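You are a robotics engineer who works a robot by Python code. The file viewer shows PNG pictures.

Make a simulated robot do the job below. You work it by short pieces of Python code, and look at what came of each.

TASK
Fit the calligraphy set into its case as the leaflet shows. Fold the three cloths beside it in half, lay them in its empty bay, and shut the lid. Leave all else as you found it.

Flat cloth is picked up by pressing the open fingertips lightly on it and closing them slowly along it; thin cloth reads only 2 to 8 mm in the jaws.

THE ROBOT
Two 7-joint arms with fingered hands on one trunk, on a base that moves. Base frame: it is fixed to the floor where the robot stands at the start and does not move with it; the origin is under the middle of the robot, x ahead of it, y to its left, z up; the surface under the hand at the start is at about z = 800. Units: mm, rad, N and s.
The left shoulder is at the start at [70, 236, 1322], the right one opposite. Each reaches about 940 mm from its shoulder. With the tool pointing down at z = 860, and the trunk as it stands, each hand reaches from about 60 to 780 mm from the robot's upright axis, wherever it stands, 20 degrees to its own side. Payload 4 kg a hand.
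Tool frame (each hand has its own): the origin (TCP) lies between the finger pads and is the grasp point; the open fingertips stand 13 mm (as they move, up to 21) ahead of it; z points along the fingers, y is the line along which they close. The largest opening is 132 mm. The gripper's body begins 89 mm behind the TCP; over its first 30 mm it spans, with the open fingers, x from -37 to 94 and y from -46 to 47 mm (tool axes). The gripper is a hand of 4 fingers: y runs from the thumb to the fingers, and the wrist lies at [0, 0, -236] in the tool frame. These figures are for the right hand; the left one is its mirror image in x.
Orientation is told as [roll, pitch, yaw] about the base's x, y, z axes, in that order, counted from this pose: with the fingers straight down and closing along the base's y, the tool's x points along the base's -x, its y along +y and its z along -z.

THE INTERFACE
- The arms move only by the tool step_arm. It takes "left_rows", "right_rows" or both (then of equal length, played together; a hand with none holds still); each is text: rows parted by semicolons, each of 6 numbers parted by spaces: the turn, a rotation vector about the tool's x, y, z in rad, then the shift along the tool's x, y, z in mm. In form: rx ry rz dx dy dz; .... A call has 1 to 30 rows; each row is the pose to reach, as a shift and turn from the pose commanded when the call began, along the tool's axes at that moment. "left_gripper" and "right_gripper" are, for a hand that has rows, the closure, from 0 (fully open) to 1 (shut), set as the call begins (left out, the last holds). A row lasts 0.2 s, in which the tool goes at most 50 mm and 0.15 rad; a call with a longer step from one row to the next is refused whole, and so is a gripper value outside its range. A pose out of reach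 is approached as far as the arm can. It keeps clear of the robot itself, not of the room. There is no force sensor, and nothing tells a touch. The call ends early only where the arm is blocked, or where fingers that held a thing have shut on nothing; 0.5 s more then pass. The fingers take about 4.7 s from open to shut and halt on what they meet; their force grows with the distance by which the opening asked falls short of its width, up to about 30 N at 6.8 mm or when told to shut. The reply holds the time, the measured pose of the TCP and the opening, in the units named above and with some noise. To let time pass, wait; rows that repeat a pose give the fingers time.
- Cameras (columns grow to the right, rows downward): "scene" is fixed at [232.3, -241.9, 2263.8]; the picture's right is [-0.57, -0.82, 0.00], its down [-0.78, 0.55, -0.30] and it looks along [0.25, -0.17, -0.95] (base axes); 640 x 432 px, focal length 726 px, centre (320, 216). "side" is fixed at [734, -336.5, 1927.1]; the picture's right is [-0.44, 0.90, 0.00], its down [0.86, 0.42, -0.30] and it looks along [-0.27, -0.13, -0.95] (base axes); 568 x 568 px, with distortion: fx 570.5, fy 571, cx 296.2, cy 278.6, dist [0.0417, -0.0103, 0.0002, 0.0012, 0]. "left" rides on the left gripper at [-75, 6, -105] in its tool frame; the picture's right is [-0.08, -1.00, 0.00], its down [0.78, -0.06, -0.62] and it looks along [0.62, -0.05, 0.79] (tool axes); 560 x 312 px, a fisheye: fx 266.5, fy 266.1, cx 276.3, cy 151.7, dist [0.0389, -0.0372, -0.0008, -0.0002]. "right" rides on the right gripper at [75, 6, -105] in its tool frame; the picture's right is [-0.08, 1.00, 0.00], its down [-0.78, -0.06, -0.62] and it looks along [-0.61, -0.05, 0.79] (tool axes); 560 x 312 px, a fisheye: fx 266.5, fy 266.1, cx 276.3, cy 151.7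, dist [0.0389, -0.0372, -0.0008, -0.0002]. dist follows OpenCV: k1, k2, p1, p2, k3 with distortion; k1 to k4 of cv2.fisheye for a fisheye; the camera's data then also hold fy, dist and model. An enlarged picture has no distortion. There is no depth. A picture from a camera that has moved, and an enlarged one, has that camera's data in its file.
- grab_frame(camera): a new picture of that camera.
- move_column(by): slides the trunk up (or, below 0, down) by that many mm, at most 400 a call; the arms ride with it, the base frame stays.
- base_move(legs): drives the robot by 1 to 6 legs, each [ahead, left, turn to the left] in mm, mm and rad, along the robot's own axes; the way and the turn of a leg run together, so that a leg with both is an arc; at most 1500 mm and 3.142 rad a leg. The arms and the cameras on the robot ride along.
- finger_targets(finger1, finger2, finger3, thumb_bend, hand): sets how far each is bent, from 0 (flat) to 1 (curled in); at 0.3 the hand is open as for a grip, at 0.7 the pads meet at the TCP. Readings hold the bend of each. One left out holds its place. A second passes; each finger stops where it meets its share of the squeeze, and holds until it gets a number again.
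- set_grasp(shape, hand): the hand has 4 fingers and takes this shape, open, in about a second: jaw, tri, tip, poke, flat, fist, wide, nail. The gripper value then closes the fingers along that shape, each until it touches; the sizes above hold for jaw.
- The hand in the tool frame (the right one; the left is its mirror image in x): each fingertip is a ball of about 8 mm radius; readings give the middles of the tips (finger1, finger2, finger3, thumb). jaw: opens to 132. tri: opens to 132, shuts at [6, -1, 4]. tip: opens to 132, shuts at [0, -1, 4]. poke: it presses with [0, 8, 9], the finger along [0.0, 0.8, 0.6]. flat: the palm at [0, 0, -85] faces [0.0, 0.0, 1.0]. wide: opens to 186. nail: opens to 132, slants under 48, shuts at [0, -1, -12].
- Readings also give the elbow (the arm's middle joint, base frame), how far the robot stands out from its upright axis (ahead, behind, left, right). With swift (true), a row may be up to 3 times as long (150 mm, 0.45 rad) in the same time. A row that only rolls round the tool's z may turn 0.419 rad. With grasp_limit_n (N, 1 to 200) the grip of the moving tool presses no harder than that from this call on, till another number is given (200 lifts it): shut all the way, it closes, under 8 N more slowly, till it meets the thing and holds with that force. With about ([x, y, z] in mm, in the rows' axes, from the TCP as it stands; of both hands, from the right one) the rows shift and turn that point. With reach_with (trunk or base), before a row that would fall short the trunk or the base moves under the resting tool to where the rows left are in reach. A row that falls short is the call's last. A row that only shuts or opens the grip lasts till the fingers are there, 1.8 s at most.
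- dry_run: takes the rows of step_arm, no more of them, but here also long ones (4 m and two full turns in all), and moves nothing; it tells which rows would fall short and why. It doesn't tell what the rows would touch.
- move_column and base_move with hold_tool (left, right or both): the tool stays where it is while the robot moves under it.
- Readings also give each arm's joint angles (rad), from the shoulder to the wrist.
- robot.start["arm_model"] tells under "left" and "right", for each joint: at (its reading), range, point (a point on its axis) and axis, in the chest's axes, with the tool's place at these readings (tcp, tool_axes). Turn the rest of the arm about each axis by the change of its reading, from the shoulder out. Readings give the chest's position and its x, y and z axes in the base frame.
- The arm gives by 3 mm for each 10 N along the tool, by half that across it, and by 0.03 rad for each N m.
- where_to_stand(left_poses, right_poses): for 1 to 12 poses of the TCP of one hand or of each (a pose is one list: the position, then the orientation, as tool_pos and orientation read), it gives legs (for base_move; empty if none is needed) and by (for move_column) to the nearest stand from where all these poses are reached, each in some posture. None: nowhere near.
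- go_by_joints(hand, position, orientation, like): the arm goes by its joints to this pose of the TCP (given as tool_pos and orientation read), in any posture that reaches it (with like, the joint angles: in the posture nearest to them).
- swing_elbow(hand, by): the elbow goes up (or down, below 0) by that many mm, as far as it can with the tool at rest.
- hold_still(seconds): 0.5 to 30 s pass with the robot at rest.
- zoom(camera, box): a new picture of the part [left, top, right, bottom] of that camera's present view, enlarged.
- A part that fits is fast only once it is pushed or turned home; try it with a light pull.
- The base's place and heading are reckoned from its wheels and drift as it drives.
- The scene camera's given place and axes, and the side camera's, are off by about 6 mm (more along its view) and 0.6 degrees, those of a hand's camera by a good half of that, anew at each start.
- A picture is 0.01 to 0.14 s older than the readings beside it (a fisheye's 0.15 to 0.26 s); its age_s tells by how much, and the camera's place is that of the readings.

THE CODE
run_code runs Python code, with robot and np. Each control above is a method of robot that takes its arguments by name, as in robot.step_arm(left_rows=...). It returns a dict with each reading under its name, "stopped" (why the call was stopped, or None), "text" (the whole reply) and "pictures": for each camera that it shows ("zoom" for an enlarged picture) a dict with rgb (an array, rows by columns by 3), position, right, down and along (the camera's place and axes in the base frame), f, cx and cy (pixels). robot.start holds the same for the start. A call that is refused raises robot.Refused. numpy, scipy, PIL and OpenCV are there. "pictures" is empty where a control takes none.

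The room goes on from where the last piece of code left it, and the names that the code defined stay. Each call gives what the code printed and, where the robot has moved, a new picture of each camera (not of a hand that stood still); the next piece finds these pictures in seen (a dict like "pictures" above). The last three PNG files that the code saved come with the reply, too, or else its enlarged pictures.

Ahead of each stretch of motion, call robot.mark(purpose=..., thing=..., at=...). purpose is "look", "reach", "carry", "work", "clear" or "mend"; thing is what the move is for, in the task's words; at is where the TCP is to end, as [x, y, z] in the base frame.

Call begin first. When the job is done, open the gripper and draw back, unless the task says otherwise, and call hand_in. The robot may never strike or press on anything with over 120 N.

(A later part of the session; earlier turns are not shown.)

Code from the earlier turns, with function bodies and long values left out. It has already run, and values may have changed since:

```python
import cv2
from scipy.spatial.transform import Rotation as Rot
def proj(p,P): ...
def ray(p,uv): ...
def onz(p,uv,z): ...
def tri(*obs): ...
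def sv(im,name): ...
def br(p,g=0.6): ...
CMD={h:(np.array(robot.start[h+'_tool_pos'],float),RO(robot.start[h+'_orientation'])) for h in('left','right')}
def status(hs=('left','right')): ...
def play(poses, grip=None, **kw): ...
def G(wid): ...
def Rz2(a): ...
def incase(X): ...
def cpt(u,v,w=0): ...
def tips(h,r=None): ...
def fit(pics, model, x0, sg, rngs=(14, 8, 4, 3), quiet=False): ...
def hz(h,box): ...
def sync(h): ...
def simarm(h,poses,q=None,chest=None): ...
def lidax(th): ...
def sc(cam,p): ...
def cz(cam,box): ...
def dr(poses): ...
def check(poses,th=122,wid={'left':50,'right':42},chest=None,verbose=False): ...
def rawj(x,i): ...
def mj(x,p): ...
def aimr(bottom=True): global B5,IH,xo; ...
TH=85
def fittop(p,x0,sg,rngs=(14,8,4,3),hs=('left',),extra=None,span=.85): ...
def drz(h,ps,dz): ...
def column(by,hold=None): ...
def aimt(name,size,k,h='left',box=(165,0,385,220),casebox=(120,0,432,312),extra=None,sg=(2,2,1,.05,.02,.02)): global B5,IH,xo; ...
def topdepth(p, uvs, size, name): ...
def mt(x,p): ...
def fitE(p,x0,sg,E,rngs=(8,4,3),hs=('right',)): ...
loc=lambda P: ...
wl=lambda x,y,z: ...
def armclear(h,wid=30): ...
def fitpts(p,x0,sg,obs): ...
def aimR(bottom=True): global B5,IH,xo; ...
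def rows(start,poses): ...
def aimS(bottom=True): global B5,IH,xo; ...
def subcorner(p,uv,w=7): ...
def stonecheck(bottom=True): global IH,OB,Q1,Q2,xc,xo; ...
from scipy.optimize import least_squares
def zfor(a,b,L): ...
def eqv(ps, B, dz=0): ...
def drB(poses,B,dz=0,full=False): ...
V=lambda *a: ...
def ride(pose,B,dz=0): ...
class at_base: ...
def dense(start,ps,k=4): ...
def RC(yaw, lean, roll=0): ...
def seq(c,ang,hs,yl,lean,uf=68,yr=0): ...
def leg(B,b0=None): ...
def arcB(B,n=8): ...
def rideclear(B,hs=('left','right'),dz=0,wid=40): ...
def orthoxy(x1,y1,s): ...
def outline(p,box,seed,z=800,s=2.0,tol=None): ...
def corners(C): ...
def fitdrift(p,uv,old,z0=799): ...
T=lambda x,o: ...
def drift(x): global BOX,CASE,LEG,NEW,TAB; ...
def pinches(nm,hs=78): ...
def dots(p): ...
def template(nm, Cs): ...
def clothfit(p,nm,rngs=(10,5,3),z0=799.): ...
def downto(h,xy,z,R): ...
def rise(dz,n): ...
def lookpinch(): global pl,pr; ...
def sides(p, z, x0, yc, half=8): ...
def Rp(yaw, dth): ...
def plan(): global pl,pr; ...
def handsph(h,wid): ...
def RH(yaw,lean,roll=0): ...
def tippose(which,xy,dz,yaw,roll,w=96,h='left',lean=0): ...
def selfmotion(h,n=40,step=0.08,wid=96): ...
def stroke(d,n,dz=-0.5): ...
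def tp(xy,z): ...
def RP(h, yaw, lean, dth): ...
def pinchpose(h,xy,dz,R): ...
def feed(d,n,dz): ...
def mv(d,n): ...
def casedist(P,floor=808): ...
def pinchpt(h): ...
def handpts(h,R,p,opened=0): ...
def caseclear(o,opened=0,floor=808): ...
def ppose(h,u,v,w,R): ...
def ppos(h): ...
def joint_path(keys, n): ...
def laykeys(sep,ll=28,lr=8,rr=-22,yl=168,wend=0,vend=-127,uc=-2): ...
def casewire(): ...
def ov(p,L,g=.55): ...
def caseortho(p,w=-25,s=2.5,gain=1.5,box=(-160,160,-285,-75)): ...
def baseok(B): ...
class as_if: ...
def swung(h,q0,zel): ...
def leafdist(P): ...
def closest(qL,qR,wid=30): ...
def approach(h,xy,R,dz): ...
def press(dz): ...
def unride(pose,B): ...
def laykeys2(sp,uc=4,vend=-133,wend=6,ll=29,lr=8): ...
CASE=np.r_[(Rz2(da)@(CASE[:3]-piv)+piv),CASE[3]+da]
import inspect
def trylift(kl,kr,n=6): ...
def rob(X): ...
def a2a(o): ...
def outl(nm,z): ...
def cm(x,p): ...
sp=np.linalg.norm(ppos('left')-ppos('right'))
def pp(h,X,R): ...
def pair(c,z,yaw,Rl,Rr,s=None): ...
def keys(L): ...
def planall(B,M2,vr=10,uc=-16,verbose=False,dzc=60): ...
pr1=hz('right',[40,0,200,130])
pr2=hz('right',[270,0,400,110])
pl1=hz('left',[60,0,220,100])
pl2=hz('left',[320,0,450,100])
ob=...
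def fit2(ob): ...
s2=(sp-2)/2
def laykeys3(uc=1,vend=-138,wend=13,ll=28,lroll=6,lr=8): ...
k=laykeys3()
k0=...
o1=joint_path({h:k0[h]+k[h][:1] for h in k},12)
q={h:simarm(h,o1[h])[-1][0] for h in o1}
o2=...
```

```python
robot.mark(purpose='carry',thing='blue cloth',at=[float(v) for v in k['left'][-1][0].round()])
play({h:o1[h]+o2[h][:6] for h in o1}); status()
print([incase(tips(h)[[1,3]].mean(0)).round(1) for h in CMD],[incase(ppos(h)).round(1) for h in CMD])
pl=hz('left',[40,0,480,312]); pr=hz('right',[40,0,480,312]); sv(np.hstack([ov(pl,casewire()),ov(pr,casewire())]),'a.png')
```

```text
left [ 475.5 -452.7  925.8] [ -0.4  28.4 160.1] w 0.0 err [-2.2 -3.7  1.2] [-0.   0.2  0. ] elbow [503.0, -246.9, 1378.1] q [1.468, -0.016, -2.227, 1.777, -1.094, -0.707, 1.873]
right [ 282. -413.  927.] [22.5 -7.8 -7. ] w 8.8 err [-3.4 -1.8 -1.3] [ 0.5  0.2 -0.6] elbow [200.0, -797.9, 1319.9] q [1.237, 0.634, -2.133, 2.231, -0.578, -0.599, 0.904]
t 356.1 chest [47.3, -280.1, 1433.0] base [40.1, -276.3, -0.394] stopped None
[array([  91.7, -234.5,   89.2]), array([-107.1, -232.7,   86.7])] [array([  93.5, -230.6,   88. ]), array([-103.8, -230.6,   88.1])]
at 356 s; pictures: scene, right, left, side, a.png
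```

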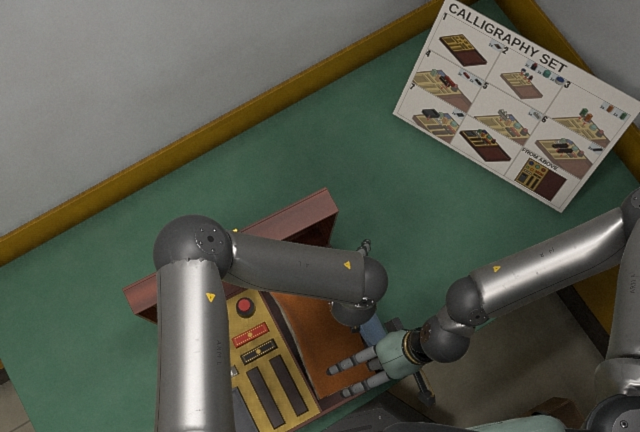

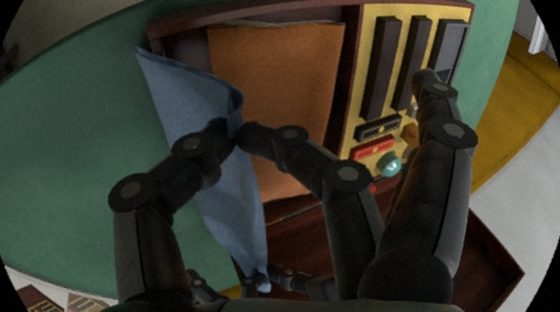

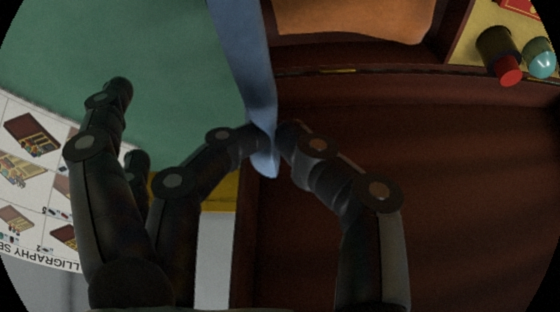

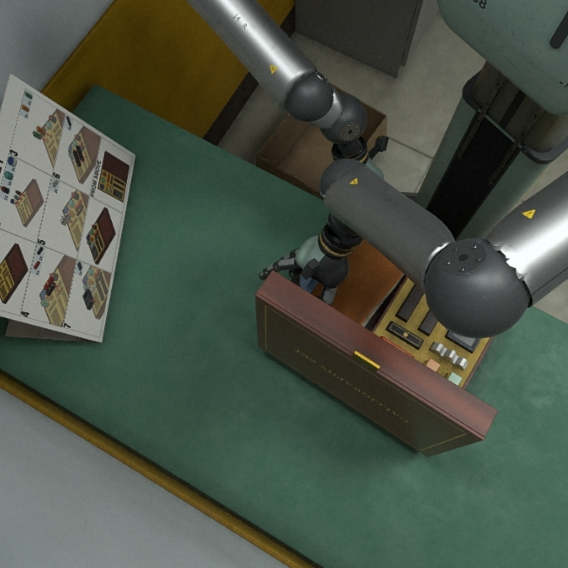

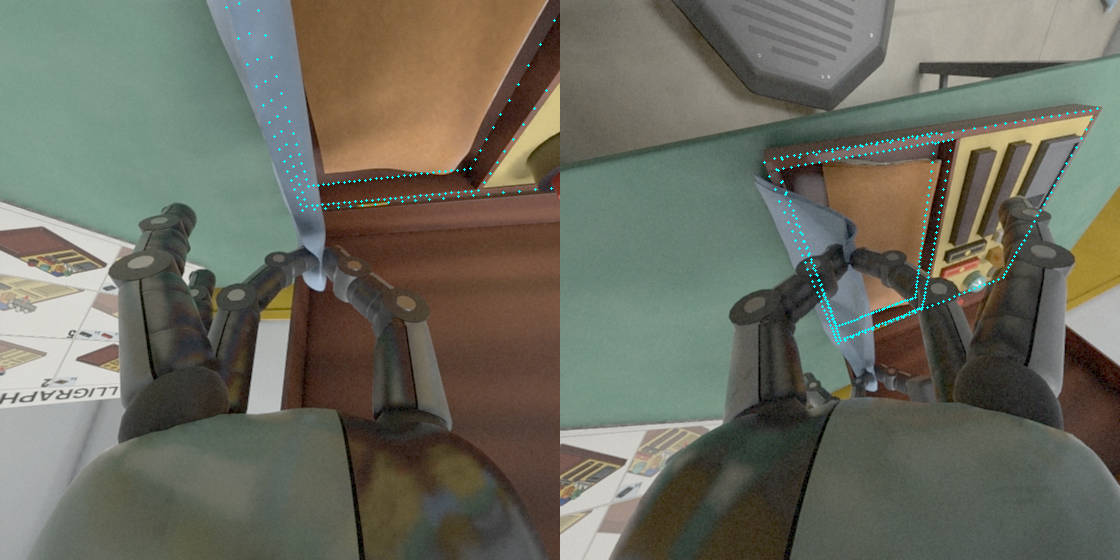

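```python
off={'left':V(2.2,3,-0.5),'right':V(4,1.5,1)}
o3={h:[(p+off[h]*min(1,(i+1)/4),R) for i,(p,R) in enumerate(o2[h][6:])] for h in o2}
play(o3); status()
print([incase(tips(h)[[1,3]].mean(0)).round(1) for h in CMD],[incase(tips(h)[0]).round(1) for h in CMD])
pl=hz('left',[40,0,480,312]); pr=hz('right',[40,0,480,312]); sv(np.hstack([ov(pl,casewire()),ov(pr,casewire())]),'a.png')
```

```text
left [ 494.7 -358.1  850.2] [ -0.2  28.7 160. ] w 0.0 err [-1.6 -3.4  1.1] [-0.3 -0.  -0.2] elbow [519.0, -119.0, 1302.0] q [1.225, 0.346, -2.215, 1.796, -0.766, -0.974, 1.358]
right [ 302.5 -319.8  853.7] [22.5 -7.8 -7. ] w 8.8 err [-3.3 -1.4 -0.5] [ 0.5  0.2 -0.6] elbow [247.9, -708.0, 1248.9] q [1.045, 0.316, -2.115, 1.923, -0.517, -0.651, 0.922]
t 358.7 chest [47.1, -279.4, 1432.8] base [40.1, -276.3, -0.394] stopped None
[array([ 100.3, -138.4,   13.6]), array([ -97.1, -137.8,   13.4])] [array([  60.9, -211.4,    3.5]), array([-124.5,  -50. ,   44.6])]
at 359 s; pictures: scene, right, left, side, a.png
```

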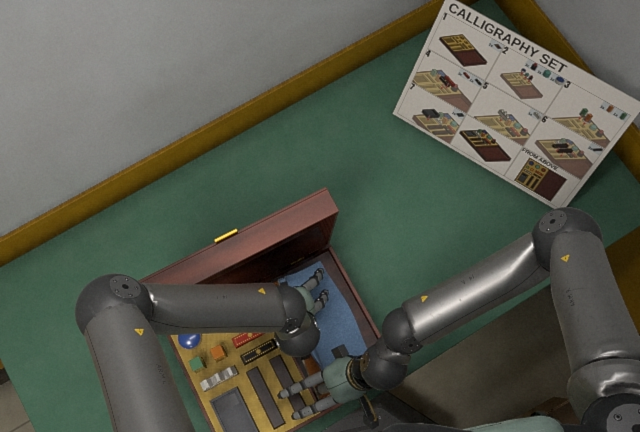

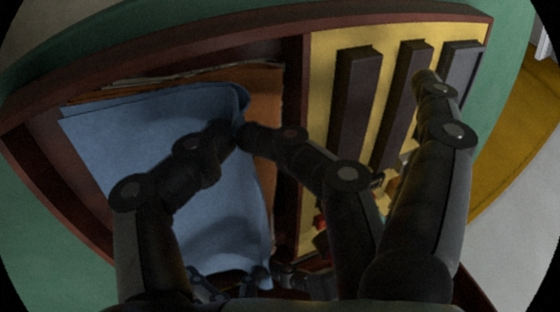

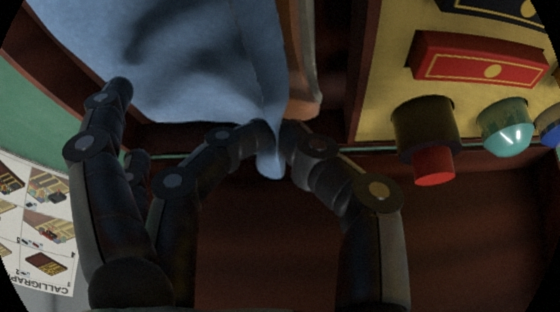

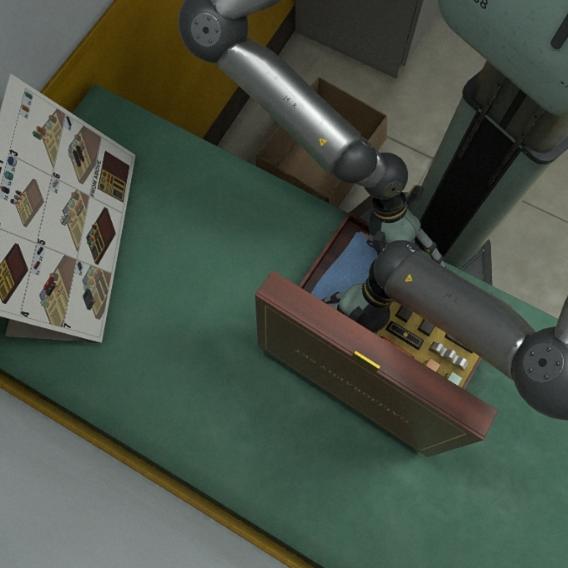

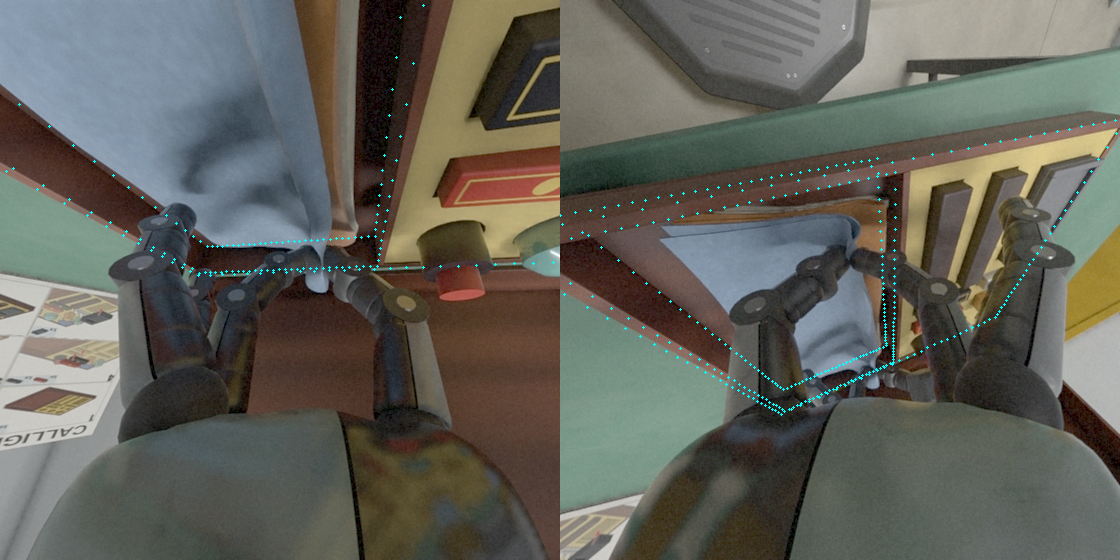

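```python
robot.mark(purpose='clear',thing='blue cloth',at=[float(v) for v in (CMD['left'][0]+V(-22,-4,65)).round()])
ul=Rz2(CASE[3])@V(-1,0,0); vv_=Rz2(CASE[3])@V(0,1,0)
zs=[0,0.5,2,6,15,30,48,60]
o={'left':[(CMD['left'][0]+V(0,0,z)+ul*0.36*z+vv_*0.03*z,CMD['left'][1]) for z in zs],'right':[(CMD['right'][0]+V(0,0,z)+ul*0.25*z-vv_*0.25*z,CMD['right'][1]) for z in zs]}
check(o,TH,{'left':18,'right':18}); dr(o)
try: play(o,{'left':G(18),'right':G(18)})
except RuntimeError as e: print(e)
status()
pl=hz('left',[40,0,480,312]); pr=hz('right',[40,0,480,312]); sv(np.hstack([br(pl),br(pr)]),'a.png')
```

```text
left rows 8 ik err 0.3 lid: arm 48 (row 0) hand 26 (row 0) wall 306 elbow [ 525. -109. 1311.] q [ 1.24  0.38 -2.07  1.97 -1.13 -1.01  1.61]
right rows 8 ik err 0.2 lid: arm 173 (row 0) hand 204 (row 7) wall 523 elbow [ 255. -728. 1283.] q [ 1.15  0.37 -2.07  2.12 -0.68 -0.69  1.08]
arm to arm 27
every row is in reach
left [ 473.3 -354.5  909.5] [ -0.3  28.7 160. ] w 17.7 err [-1.7 -4.   0.4] [-0.2 -0.1 -0.1] elbow [523.1, -112.9, 1311.9] q [1.243, 0.374, -2.068, 1.977, -1.14, -1.021, 1.627]
right [ 286.3 -333.7  913.4] [22.5 -7.9 -7. ] w 17.7 err [-2.9 -2.1 -0.8] [ 0.5  0.  -0.5] elbow [250.9, -730.9, 1280.1] q [1.138, 0.379, -2.072, 2.133, -0.663, -0.702, 1.077]
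t 362.0 chest [46.8, -280.1, 1433.2] base [40.1, -276.3, -0.394] stopped None
at 362 s; pictures: scene, right, left, side, a.png
```

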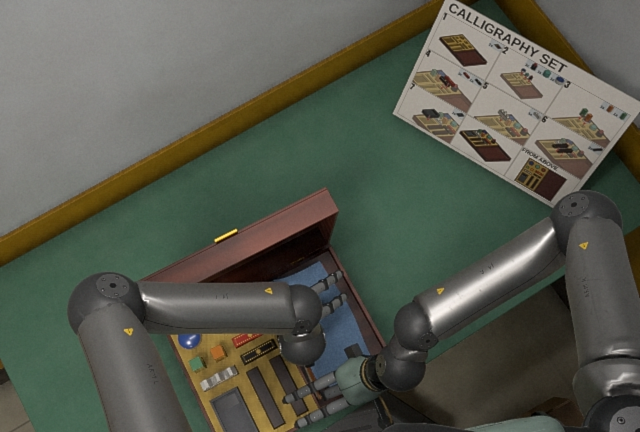

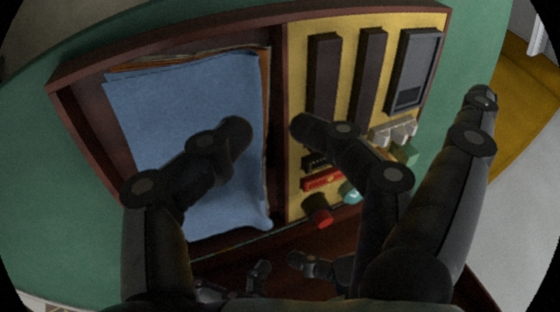

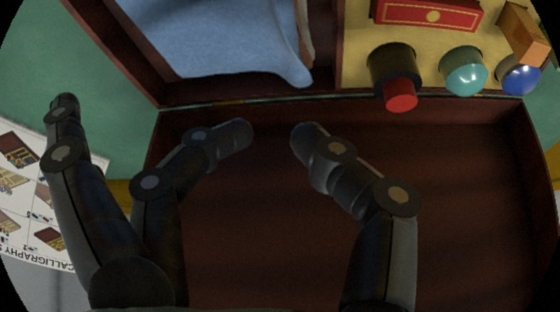

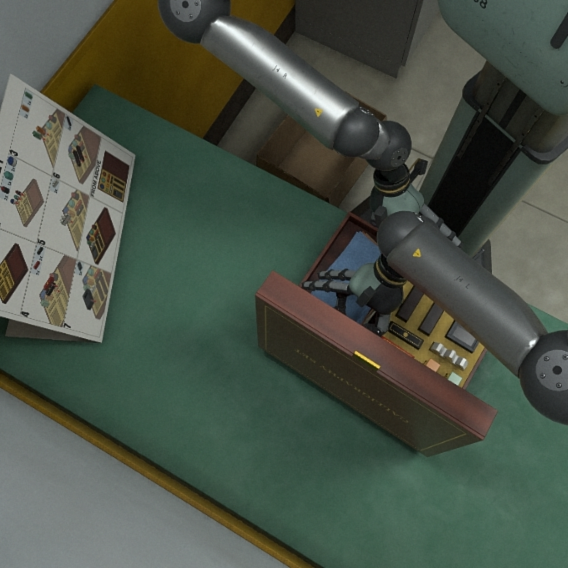

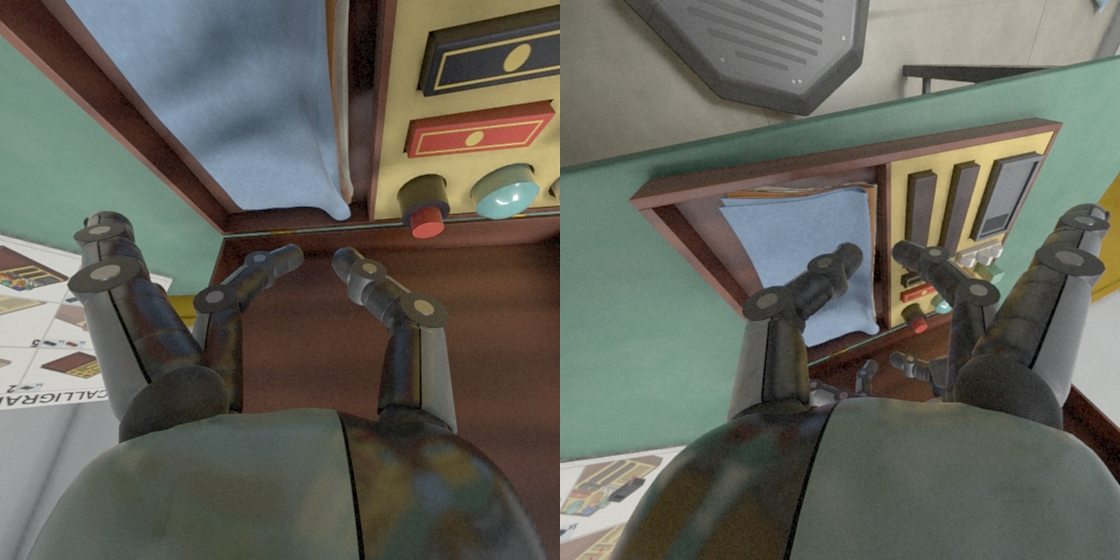

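```python
pa=hz('left',[240,30,350,120]); pb=hz('right',[220,180,310,260]); pc=hz('right',[80,30,300,130]); pd_=hz('left',[140,20,260,110])
sv(np.vstack([np.hstack([br(pa,.5),br(pb,.5)]),np.hstack([br(pc,.5),br(pd_,.5)])]),'a.png')
h1=cz('side',[340,332,395,387]); h2=cz('scene',[200,210,255,265]); sv(np.hstack([br(h1,.7),br(h2,.7)]),'b.png')
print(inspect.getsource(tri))
```

```text
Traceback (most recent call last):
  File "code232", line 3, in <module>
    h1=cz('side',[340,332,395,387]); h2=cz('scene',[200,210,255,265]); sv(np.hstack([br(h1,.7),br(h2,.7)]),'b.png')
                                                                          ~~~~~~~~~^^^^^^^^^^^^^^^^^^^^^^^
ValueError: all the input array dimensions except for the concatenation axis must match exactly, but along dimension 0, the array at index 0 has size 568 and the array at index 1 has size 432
at 362 s; pictures: a.png
```

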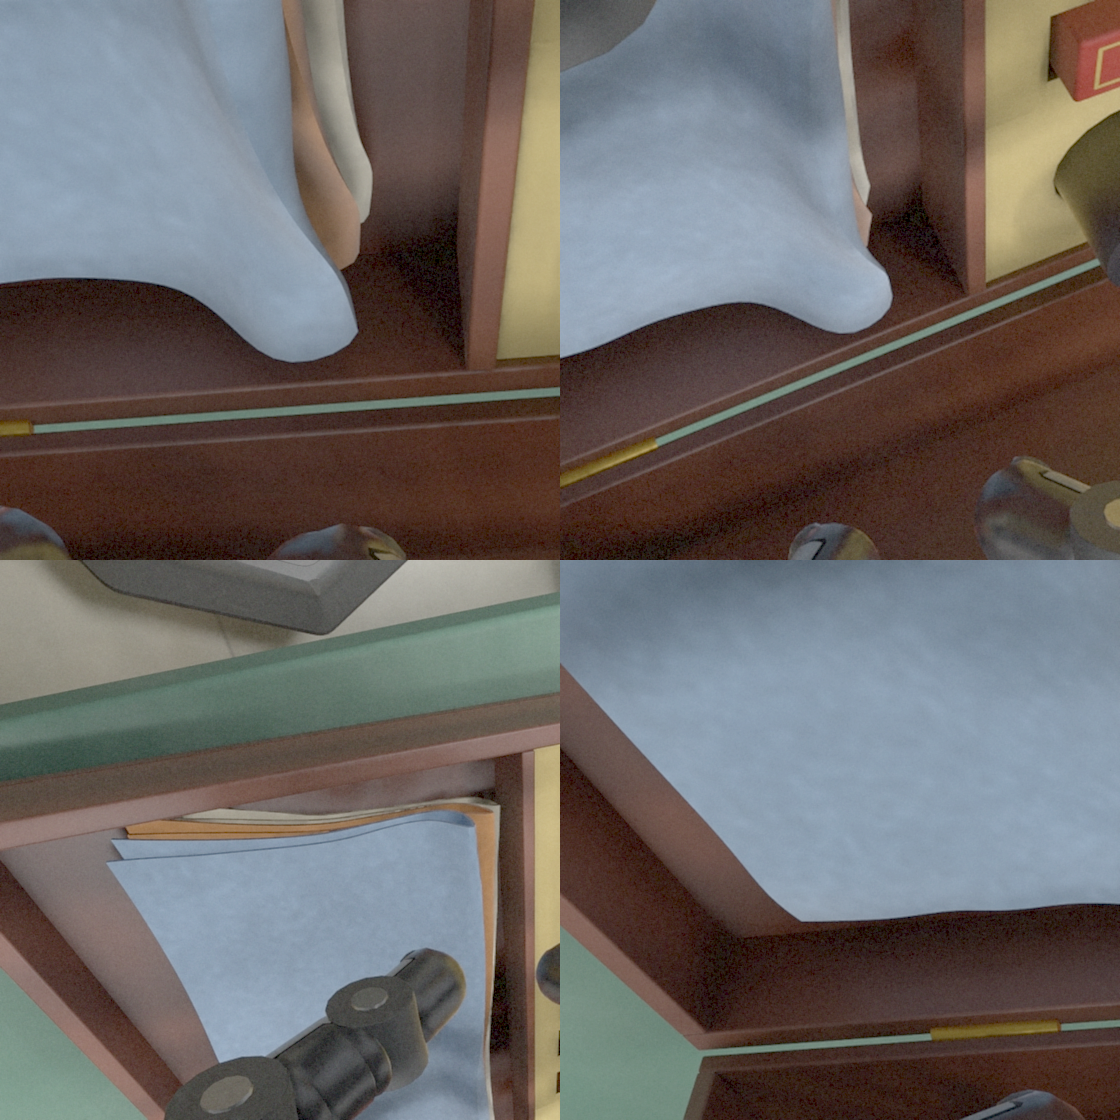

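```python
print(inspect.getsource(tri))
def hcat(ims,H=560): return np.hstack([cv2.resize(i,(int(i.shape[1]*H/i.shape[0]),H)) for i in ims])
sv(hcat([br(h1,.7),br(h2,.7)]),'b.png')
for a,b in(((305,361),(290,332)),((357,330),(331,298)),((468,368),(410,293)),((497,363),(426,287)),((33,428),(96,443))):
    t=tri([(pa,a),(pb,b)]); print(t if not isinstance(t,tuple) else t, incase(t[0] if isinstance(t,tuple) else t).round(1))
```

```text
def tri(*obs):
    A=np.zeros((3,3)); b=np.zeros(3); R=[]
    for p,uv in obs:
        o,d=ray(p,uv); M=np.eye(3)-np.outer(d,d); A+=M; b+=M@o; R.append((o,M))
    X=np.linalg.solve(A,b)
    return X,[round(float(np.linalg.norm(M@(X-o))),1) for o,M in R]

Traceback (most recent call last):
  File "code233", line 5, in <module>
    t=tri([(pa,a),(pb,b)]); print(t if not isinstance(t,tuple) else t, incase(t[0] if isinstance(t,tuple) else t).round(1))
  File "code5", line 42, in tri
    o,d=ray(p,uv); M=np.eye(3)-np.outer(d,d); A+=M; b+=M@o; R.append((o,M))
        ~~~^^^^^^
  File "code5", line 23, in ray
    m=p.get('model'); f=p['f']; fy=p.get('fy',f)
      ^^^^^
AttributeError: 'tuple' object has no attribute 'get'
at 362 s; pictures: b.png
```

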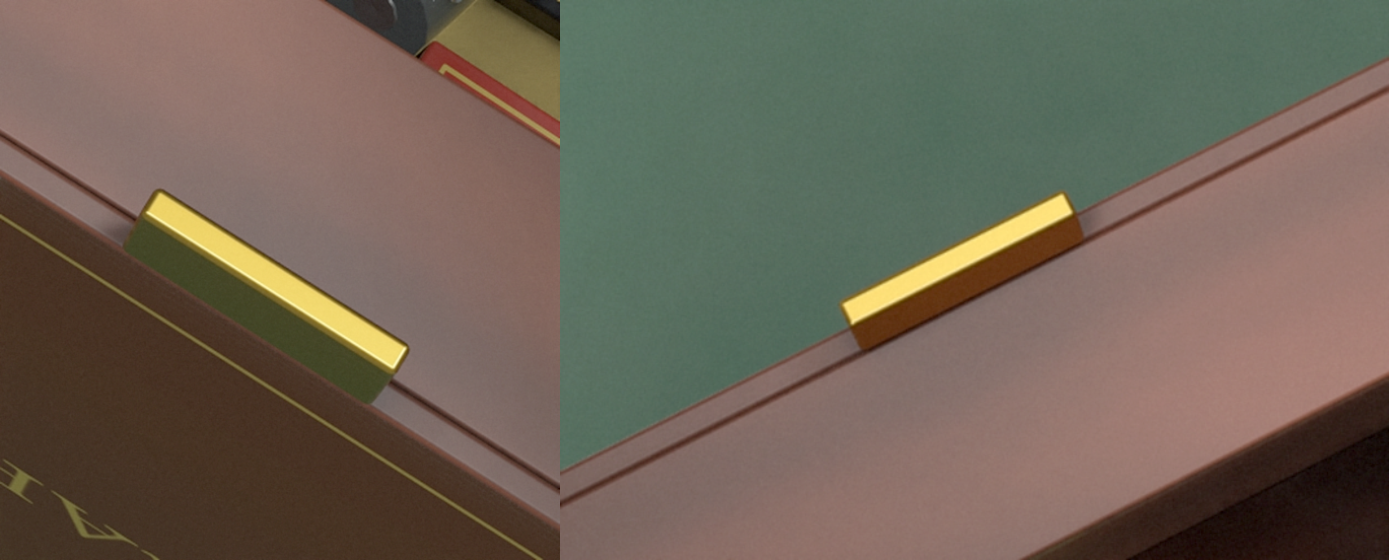

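```python
for a,b in(((305,361),(290,332)),((357,330),(331,298)),((468,368),(410,293)),((497,363),(426,287)),((33,428),(96,443))):
    t=tri((pa,a),(pb,b)); print(incase(t[0]).round(1),t[1])
s1=568/560; s2_=432/560
H,a_,v_,n_=lidax(TH); Ml=np.stack([a_,v_,n_],1)
for nm,A,B in(('right outer top',(141,214),(1064,192)),('right inner top',(160,189),(1076,213)),('left outer top',(393,373),(840,303)),('left inner top',(410,349),(851,326))):
    t=tri((h1,np.array(A)*s1),(h2,(np.array(B)-[560,0])*s2_)); print(nm,((t[0]-H)@Ml).round(1),t[1])
for nm,p,uv,n0 in(('right outer base',h1,np.array((123,246))*s1,47),('left outer base',h1,np.array((372,404))*s1,47),('right outer top',h1,np.array((141,214))*s1,47),('left inner base',h2,(np.array((863,351))-[560,0])*s2_,41),('left inner top',h2,(np.array((851,326))-[560,0])*s2_,41)):
    o_,d_=ray(p,uv); t=(n0-(o_-H)@n_)/(d_@n_); print(nm,((o_+t*d_-H)@Ml).round(1))
```

```text
[ 128.5 -128.1    4.9] [0.5, 0.5]
[ 118.8 -118.6    6.5] [1.3, 1.3]
[ 126.  -101.     9.4] [2.1, 2.1]
[126.  -96.8   9.2] [1.8, 1.8]
[ 136.7 -176.2    8.2] [0.6, 0.6]
right outer top [ 311.1 -102.8   47.2] [0.1, 0.1]
right inner top [ 312.  -102.6   43.1] [0.2, 0.2]
left outer top [311.4 -63.6  47.5] [0.0, 0.0]
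left inner top [311.4 -63.4  43.4] [0.1, 0.1]
right outer base [ 292.9 -102.9   47. ]
left outer base [292.1 -63.1  47. ]
right outer top [ 310.4 -102.9   47. ]
left inner base [301.4 -63.4  41. ]
left inner top [322.5 -63.4  41. ]
at 362 s; pictures: none, as the robot has not moved
```

```python
sync('left'); sync('right')
ps_=robot.grab_frame(camera='side')['pictures']['side']; ps_=sc('side',ps_)
print('cabinet foot',onz(ps_,(398,77),0).round(),onz(ps_,(297,45),0).round())
def TP(th,back=0,phi=45,psi=0,aa=303,vv=-83,nn=44.7,up=0):
    H,a,v,n=lidax(th); f=np.radians(phi); s=np.radians(psi); z0=v*np.sin(f)-a*np.cos(f); z=z0*np.cos(s)-n*np.sin(s); y=n*np.cos(s)+z0*np.sin(s)
    R=np.stack([np.cross(y,z),y,z],1); return H+a*(aa+up)+v*vv+n*nn-R@V(0,-1,4.5)-z*back,R
def slerp(Ra,Rb,f): return Ra@Rot.from_rotvec(f*Rot.from_matrix(Ra.T@Rb).as_rotvec()).as_matrix()
for phi in(35,45,55):
    g=TP(TH,phi=phi); pre=TP(TH,45,phi=phi); R0r=CMD['right'][1]
    kr=[(cpt(-85,-175,170),slerp(R0r,g[1],.25)),(cpt(-10,-170,320),slerp(R0r,g[1],.7)),(cpt(90,-135,362),slerp(R0r,g[1],.97)),pre]
    kl=[(cpt(45,-70,135),RC(172,24,4)),(cpt(5,90,160),RC(180,14,2)),(cpt(-45,220,165),RC(180,6,0)),(cpt(-70,265,165),RC(180,4,0))]
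    oA=joint_path({'left':kl,'right':kr},18); print('phi',phi); check(oA,TH,{'left':100,'right':30},verbose=(2 if phi==45 else False)); dr(oA)
    arc=[TP(t,phi=phi) for t in np.linspace(TH,0,12)]
    q=simarm('right',oA['right']+arc)
    for (qq,P,e),t in list(zip(q[-12:],np.linspace(TH,0,12)))[::3]+[(q[-1],0)]: print('  th %.0f'%t,qq.round(2),'elbow',P[3].round(),'wrist',P[5].round(),'err %.1f'%e)
    dr({'right':oA['right'][::2]+arc,'left':oA['left'][::2]})
```

```text
cabinet foot [-748. -620.    0.] [ -707. -1046.     0.]
phi 35
left rows 18 ik err 16.0 lid: arm 97 (row 0) hand 71 (row 0) wall 300 elbow [ 129.  234. 1312.] q [-1.1   0.82  0.78  2.39 -1.42 -0.56  0.41]
right rows 18 ik err 0.2 lid: arm 141 (row 17) hand 22 (row 17) wall 199 elbow [ 312. -710. 1437.] q [ 1.58  0.27 -1.57  1.59 -0.99  0.24  2.66]
arm to arm -11
left hand would fall short: row 11, 12, 13, 14, 15, 16, 17 (row 11: joint 4, 5 at its end (1 is at the shoulder); short by 30.0 mm and 0.035 rad; another posture of the arm reaches the last pose; with reach_with the robot looks for a place from which the rows are in reach)
  th 85 [ 1.52  0.2  -1.61  1.53 -0.95  0.19  2.64] elbow [ 324. -688. 1417.] wrist [ 537. -445. 1335.] err 0.0
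  th 62 [ 1.4   0.42 -1.7   2.22 -0.74 -0.55  2.63] elbow [ 275. -750. 1375.] wrist [ 340. -423. 1296.] err 0.1
  th 39 [ 0.83  0.5  -2.21  2.37  0.93 -0.86  0.77] elbow [ 167. -738. 1205.] wrist [ 175. -404. 1181.] err 0.2
  th 15 [ 0.44  0.42 -2.38  1.86  1.31 -0.18  0.47] elbow [  82. -679. 1130.] wrist [  68. -392. 1010.] err 0.1
  th 0 [ 0.18  0.26 -2.3   1.18  1.44  0.16  0.7 ] elbow [  30. -600. 1094.] wrist [  38. -389.  879.] err 0.0
left hand would fall short: row 6, 7, 8, 9 (row 6: joint 4, 5 at its end (1 is at the shoulder); short by 29.0 mm and 0.035 rad; another posture of the arm reaches the last pose; with reach_with the robot looks for a place from which the rows are in reach)
phi 45
left rows 18 ik err 16.1 lid: arm 97 (row 0) hand 71 (row 0) wall 300 elbow [ 128.  234. 1311.] q [-1.1   0.82  0.78  2.39 -1.42 -0.56  0.41]
 arm [ 97 100 102 105 108 110 112 114 113 115 123 138 157 178 195 205 213 217] 
 hand [ 71  74  72  72  73  75  77  79  79  82  92 111 128 142 154 162 169 173]
right rows 18 ik err 0.3 lid: arm 119 (row 17) hand 18 (row 17) wall 199 elbow [ 290. -738. 1408.] q [ 1.49  0.37 -1.56  1.61 -0.85  0.31  2.58]
 arm [191 194 192 180 171 166 164 165 166 164 161 158 155 151 144 134 125 119] 
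 hand [199 182 168 154 126 100  79  66  60  53  50  52  53  48  41  28  21  18]
arm to arm -11
left hand would fall short: row 11, 12, 13, 14, 15, 16, 17 (row 11: joint 4, 5 at its end (1 is at the shoulder); short by 30.0 mm and 0.035 rad; another posture of the arm reaches the last pose; with reach_with the robot looks for a place from which the rows are in reach)
  th 85 [ 1.44  0.29 -1.59  1.55 -0.81  0.26  2.56] elbow [ 305. -714. 1390.] wrist [ 536. -477. 1309.] err 0.0
  th 62 [ 1.28  0.56 -1.68  2.2  -0.54 -0.39  2.35] elbow [ 233. -780. 1342.] wrist [ 349. -456. 1272.] err 0.1
  th 39 [ 0.72  0.72 -1.93  2.34  0.39 -0.6   1.03] elbow [ 102. -779. 1215.] wrist [ 193. -438. 1164.] err 0.0
  th 15 [ 0.35  0.64 -2.07  1.92  0.85  0.03  0.5 ] elbow [  27. -725. 1151.] wrist [  90. -427. 1003.] err 0.1
  th 0 [ 0.15  0.45 -2.01  1.35  1.04  0.44  0.56] elbow [   4. -650. 1110.] wrist [  61. -424.  879.] err 0.1
left hand would fall short: row 6, 7, 8, 9 (row 6: joint 4, 5 at its end (1 is at the shoulder); short by 29.0 mm and 0.035 rad; another posture of the arm reaches the last pose; with reach_with the robot looks for a place from which the rows are in reach)
phi 55
left rows 18 ik err 15.8 lid: arm 97 (row 0) hand 71 (row 0) wall 300 elbow [ 128.  233. 1310.] q [-1.09  0.81  0.78  2.39 -1.43 -0.56  0.41]
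right rows 18 ik err 0.3 lid: arm 92 (row 17) hand 14 (row 17) wall 198 elbow [ 270. -755. 1378.] q [ 1.4   0.44 -1.56  1.59 -0.72  0.41  2.5 ]
arm to arm -10
left hand would fall short: row 11, 12, 13, 14, 15, 16 (row 11: joint 4, 5 at its end (1 is at the shoulder); short by 30.0 mm and 0.035 rad; another posture of the arm reaches the last pose; with reach_with the robot looks for a place from which the rows are in reach)
  th 85 [ 1.35  0.35 -1.58  1.54 -0.68  0.36  2.49] elbow [ 288. -730. 1362.] wrist [ 536. -504. 1277.] err 0.0
  th 62 [ 1.18  0.64 -1.66  2.13 -0.4  -0.18  2.16] elbow [ 203. -793. 1318.] wrist [ 361. -484. 1243.] err 0.0
  th 39 [ 0.75  0.78 -1.87  2.27  0.19 -0.32  1.18] elbow [  96. -795. 1233.] wrist [ 214. -468. 1144.] err 0.1
  th 15 [ 0.41  0.7  -2.    1.9   0.61  0.16  0.58] elbow [  33. -747. 1169.] wrist [ 118. -457.  995.] err 0.0
  th 0 [ 0.23  0.52 -1.97  1.41  0.81  0.54  0.52] elbow [  17. -680. 1123.] wrist [  90. -454.  879.] err 0.1
left hand would fall short: row 6, 7, 8, 9, 10 (row 6: joint 4, 5 at its end (1 is at the shoulder); short by 29.0 mm and 0.035 rad; another posture of the arm reaches the last pose; with reach_with the robot looks for a place from which the rows are in reach)
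at 362 s; pictures: scene, side
```

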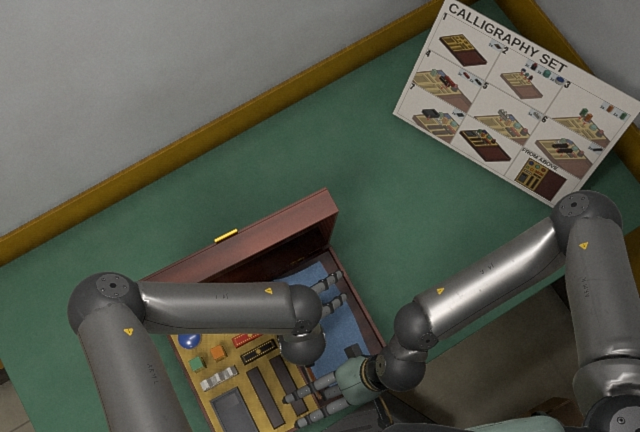

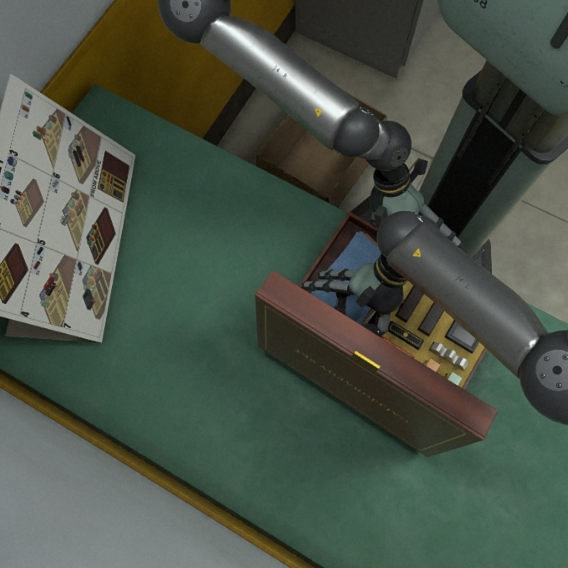

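```python
PHI=48
g=TP(TH,phi=PHI); pre=TP(TH,45,phi=PHI,up=4); R0r=CMD['right'][1]
kr=[(cpt(-112,-185,125),slerp(R0r,g[1],.15)),(cpt(-50,-195,260),slerp(R0r,g[1],.55)),(cpt(65,-150,358),slerp(R0r,g[1],.92)),pre]
for nm,kl in (('a',[(cpt(65,-60,120),RC(170,26,5)),(cpt(55,95,130),RC(175,22,2)),(cpt(40,215,125),RC(180,18,0)),(cpt(30,270,120),RC(182,16,0))]),
              ('b',[(cpt(65,-60,120),RC(170,26,5)),(cpt(50,95,125),RC(170,18,0)),(cpt(30,215,110),RC(170,12,-6)),(cpt(20,270,100),RC(170,10,-8))])):
    oA=joint_path({'left':kl,'right':kr},17); print(nm); check(oA,TH,{'left':100,'right':30},verbose=2); a2a(oA); dr(oA); caseclear({'left':oA['left']},60)
    print(np.array([s[0] for s in simarm('left',oA['left'])])[::3].round(2))
    q={h:simarm(h,oA[h])[-1][0] for h in oA}
    with as_if(q,{h:oA[h][-1] for h in oA}):
        ths=np.linspace(TH,0,18); arc=[TP(t,phi=PHI) for t in ths]
        check({'right':arc,'left':[oA['left'][-1]]},ths,{'left':132,'right':5},verbose=2)
print(max(np.linalg.norm(Rot.from_matrix(a[1].T@b[1]).as_rotvec()) for a,b in zip(oA['right'][:-1],oA['right'][1:])),max(np.linalg.norm(a[0]-b[0]) for h in oA for a,b in zip(oA[h][:-1],oA[h][1:])))
```

```text
a
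left rows 17 ik err 0.2 lid: arm 90 (row 6) hand 54 (row 7) wall 301 elbow [ 254.  259. 1425.] q [ 1.42  1.87 -2.23  2.24 -0.58 -0.53  0.38]
 arm [ 95  95  92  92  92  91  90  90  93 101 113 126 140 154 168 178 182] 
 hand [71 69 65 64 63 57 61 54 58 58 61 64 69 76 86 94 98]
right rows 17 ik err 0.2 lid: arm 115 (row 16) hand 20 (row 16) wall 199 elbow [ 284. -745. 1407.] q [ 1.49  0.4  -1.59  1.62 -0.78  0.35  2.58]
 arm [194 199 206 206 193 179 168 161 156 155 155 154 147 137 129 121 115] 
 hand [205 197 190 183 166 132 101  75  56  48  47  54  49  41  31  23  20]
arm to arm 14
27 39 72 | 14 39 66 | 29 39 66 | 55 33 66 | 78 32 66 | 107 32 73 | 143 36 73 | 179 36 78 | 213 36 78 | 247 36 78 | 278 26 52 | 297 26 52 | 316 26 52 | 326 73 58 | 335 73 58 | 340 73 58 | 343 73 58 | 
every row is in reach
left case [30, 49, 62, 67, 70, 73, 78, 79, 80, 80, 86, 97, 99, 104, 111, 117, 120]
[[ 1.26  0.4  -2.06  2.01 -1.18 -1.01  1.66]
 [ 1.33  0.68 -2.1   2.26 -1.17 -1.01  1.63]
 [ 1.39  1.12 -2.21  2.37 -0.79 -0.98  1.1 ]
 [ 1.42  1.49 -2.27  2.37 -0.59 -0.84  0.7 ]
 [ 1.43  1.73 -2.26  2.31 -0.58 -0.68  0.5 ]
 [ 1.43  1.86 -2.23  2.25 -0.58 -0.55  0.39]]
left rows 18 ik err 0.0 lid: arm 135 (row 7) hand 57 (row 9) wall 389 elbow [ 254.  259. 1425.] q [ 1.42  1.87 -2.23  2.24 -0.58 -0.53  0.38]
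 arm [182 168 155 145 139 136 136 135 137 143 152 163 176 189 203 216 229 240] 
 hand [98 88 79 70 64 60 58 58 57 57 57 57 57 61 67 75 84 93]
right rows 18 ik err 0.1 lid: arm 81 (row 13) hand -10 (row 0) wall 194 elbow [  12. -659. 1114.] q [ 0.19  0.46 -2.02  1.36  1.    0.46  0.56]
 arm [81 81 81 81 81 81 81 81 81 81 81 81 81 81 81 81 81 81] 
 hand [-10 -10 -10 -10 -10 -10 -10 -10 -10 -10 -10 -10 -10 -10 -10 -10 -10 -10]
arm to arm 255
b
left rows 17 ik err 0.1 lid: arm 86 (row 7) hand 53 (row 7) wall 302 elbow [ 322.  240. 1413.] q [ 1.45  1.66 -2.27  2.21 -0.79 -0.66  0.46]
 arm [ 95  95  92  92  91  89  87  86  87  93 102 114 127 139 150 158 161] 
 hand [ 71  69  65  64  63  59  60  53  53  62  76  86  94 102 111 117 121]
right rows 17 ik err 0.2 lid: arm 115 (row 16) hand 20 (row 16) wall 199 elbow [ 284. -745. 1407.] q [ 1.49  0.4  -1.59  1.62 -0.78  0.35  2.58]
 arm [194 199 206 206 193 179 168 161 156 155 155 154 147 137 129 121 115] 
 hand [205 197 190 183 166 132 101  75  56  48  47  54  49  41  31  23  20]
arm to arm 14
27 39 72 | 14 39 66 | 28 39 66 | 55 33 66 | 78 32 66 | 106 32 73 | 140 36 73 | 175 36 78 | 207 36 78 | 234 26 78 | 259 26 52 | 273 26 52 | 289 26 52 | 306 26 52 | 324 26 58 | 335 26 58 | 341 26 58 | 
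every row is in reach
left case [31, 50, 62, 66, 68, 71, 75, 76, 76, 76, 82, 79, 80, 85, 93, 99, 101]
[[ 1.25  0.4  -2.06  2.01 -1.18 -1.01  1.66]
 [ 1.33  0.68 -2.1   2.26 -1.16 -1.01  1.61]
 [ 1.4   1.07 -2.19  2.35 -0.91 -0.91  1.17]
 [ 1.45  1.36 -2.24  2.34 -0.85 -0.79  0.86]
 [ 1.46  1.54 -2.27  2.28 -0.83 -0.72  0.64]
 [ 1.45  1.65 -2.27  2.22 -0.79 -0.67  0.48]]
left rows 18 ik err 0.0 lid: arm 112 (row 7) hand 54 (row 10) wall 390 elbow [ 322.  240. 1413.] q [ 1.45  1.66 -2.27  2.21 -0.79 -0.66  0.46]
 arm [161 145 131 121 115 112 112 112 115 120 128 139 151 164 177 190 202 214] 
 hand [121 112 103  94  85  76  68  62  57  55  54  54  54  54  56  60  66  72]
right rows 18 ik err 0.1 lid: arm 81 (row 13) hand -10 (row 0) wall 194 elbow [  12. -659. 1114.] q [ 0.19  0.46 -2.02  1.36  1.    0.46  0.56]
 arm [81 81 81 81 81 81 81 81 81 81 81 81 81 81 81 81 81 81] 
 hand [-10 -10 -10 -10 -10 -10 -10 -10 -10 -10 -10 -10 -10 -10 -10 -10 -10 -10]
arm to arm 258
0.14866351508544393 36.46594495150841
at 362 s; pictures: scene, side
```

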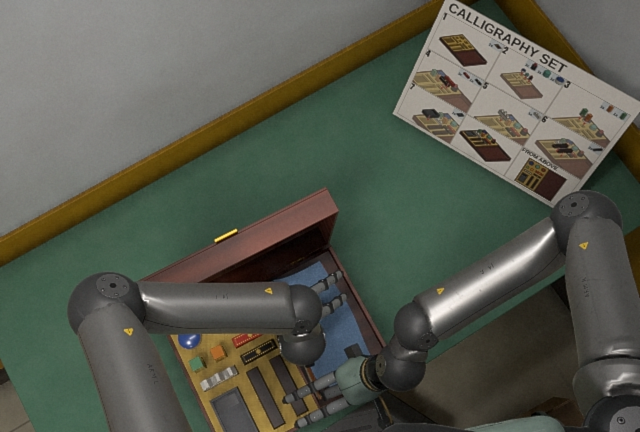

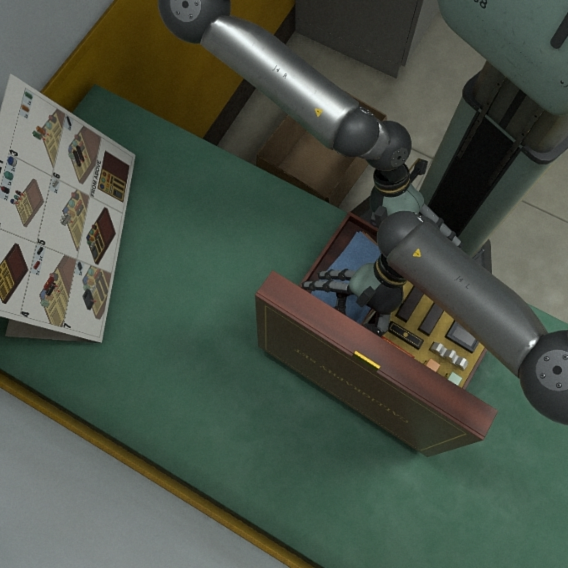

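```python
kl=[(cpt(65,-60,120),RC(170,26,5)),(cpt(55,95,130),RC(175,22,2)),(cpt(38,215,125),RC(180,18,0)),(cpt(25,275,120),RC(182,16,0))]
oA=joint_path({'left':kl,'right':kr},19); dr(oA); a2a(oA)
robot.mark(purpose='reach',thing="the lid's handle",at=[float(v) for v in g[0].round()])
play(oA,{'left':0.0,'right':G(30)}); status()
def tabwire(th,x=(0,0,0)):
    H,a,v,n=lidax(th); P=lambda A,Vv,N: H+a*(A+x[0])+v*(Vv+x[1])+n*(N+x[2]); L=lambda p,q,k=12: np.linspace(p,q,k)
    return [L(P(311,-103,42.3),P(311,-63.2,42.3)),L(P(311,-103,47),P(311,-63.2,47)),L(P(291.5,-103,42.3),P(311,-103,42.3),6),L(P(291.5,-63.2,42.3),P(311,-63.2,42.3),6),L(P(291.5,-250,47),P(291.5,101,47),60),L(P(291.5,-250,0),P(291.5,101,0),60)]
pr=hz('right',[140,0,420,240]); sv(np.hstack([br(pr),ov(pr,tabwire(TH))]),'a.png')
c1=cz('scene',[140,230,410,432]); sv(br(c1,.6),'b.png')
```

```text
every row is in reach
28 39 72 | 16 39 66 | 21 39 66 | 49 39 66 | 64 33 66 | 90 68 71 | 116 32 73 | 148 36 73 | 180 36 78 | 210 36 78 | 240 36 78 | 270 36 78 | 288 26 52 | 306 26 52 | 321 73 58 | 330 73 58 | 339 73 58 | 345 73 58 | 348 73 58 | 
left [471.   63.6 950.9] [  0.7  16.1 175.8] w 131.6 err [ 2.   1.3 -1.1] [-0.1 -0.1  0. ] elbow [255.9, 256.0, 1440.9] q [1.26, 1.868, -2.122, 2.238, -0.501, -0.511, 0.363]
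right [ 563.5 -349.3 1174.4] [  7.3  48.3 -91.3] w 29.6 err [ 1.4 -4.  -1.4] [ 0.5  0.1 -0.3] elbow [279.8, -751.0, 1406.0] q [1.489, 0.412, -1.593, 1.627, -0.771, 0.349, 2.581]
t 366.9 chest [46.9, -277.6, 1433.3] base [40.1, -276.3, -0.394] stopped None
at 367 s; pictures: scene, right, left, side, a.png, b.png
```

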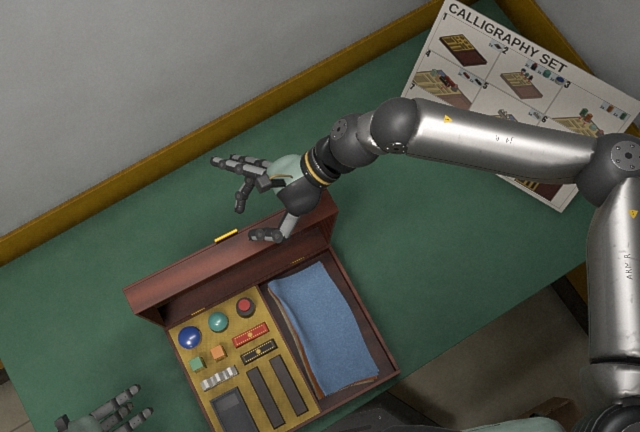

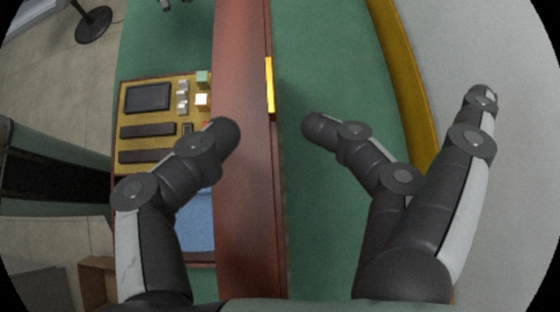

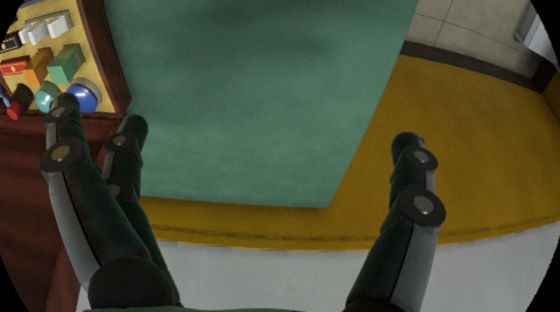

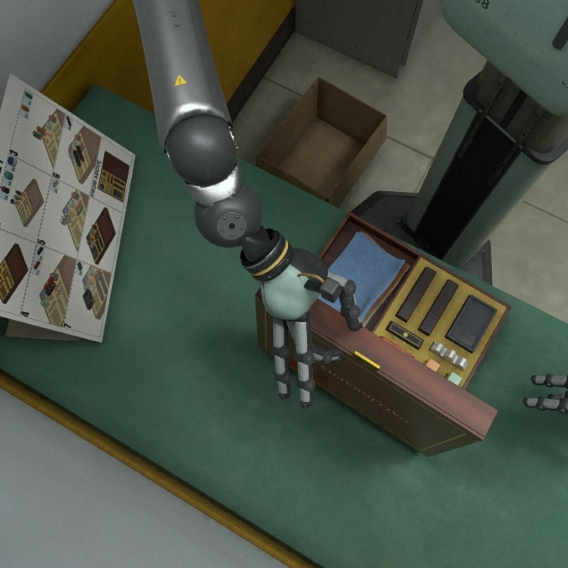

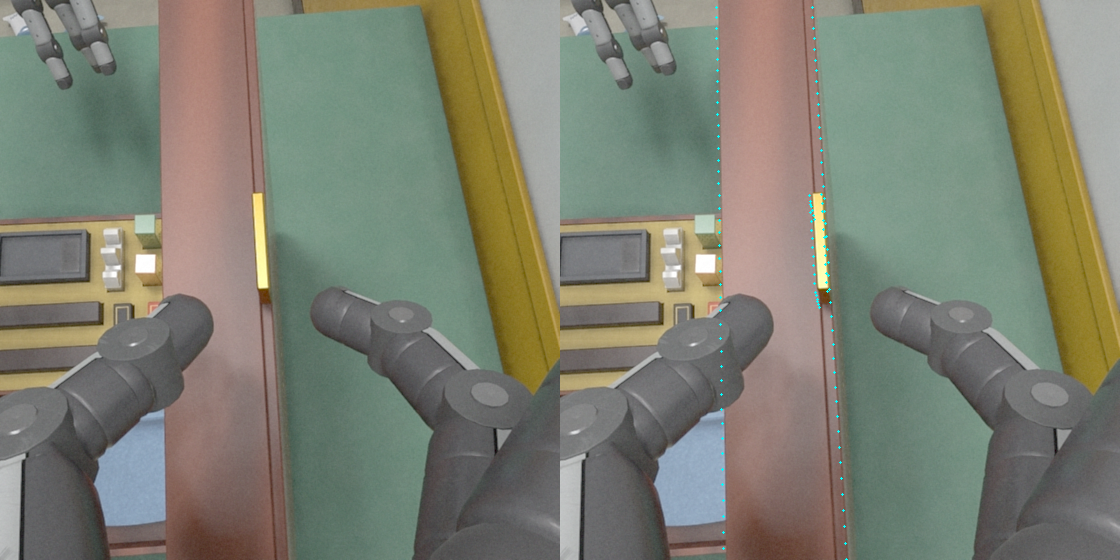

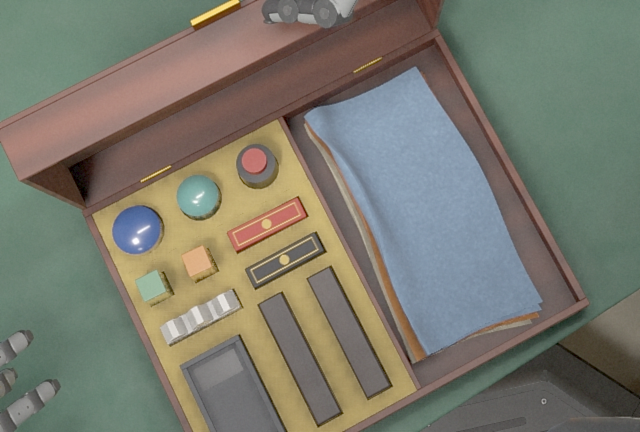

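```python
lf=cz('side',[55,140,145,230]); cs=cz('side',[365,250,515,400])
sv(hcat([np.rot90(br(lf,.8),-1).copy(),np.rot90(br(cs,.6),2).copy()],600),'b.png')
pz=hz('right',[200,30,330,140]); sv(np.hstack([br(pz,.7),ov(pz,tabwire(TH),.7)]),'a.png')
def wl(x,p):
    H,a,v,n=lidax(TH); P=lambda A,Vv,N: H+a*(A+x[0])+v*(Vv+x[1])+n*(N+x[2]); L=lambda p,q,k=12: np.linspace(p,q,k)
    return [L(P(291.5,-45,47),P(291.5,20,47),20),L(P(291.5,-45,0),P(291.5,20,0),20),L(P(291.5,-200,47),P(291.5,-125,47),20),L(P(291.5,-220,0),P(291.5,-160,0),20),L(P(311,-63.2,43),P(311,-63.2,46),5),L(P(311,-103,43),P(311,-103,46),5)]
xw=fit([pr],wl,[0,0,1],[4,4,4],rngs=(6,4,2)); print(xw)
```

```text
edges 83 of 90 median px 0.29
[-0.84754987  1.53774473  0.80394219]
at 367 s; pictures: b.png, a.png
```

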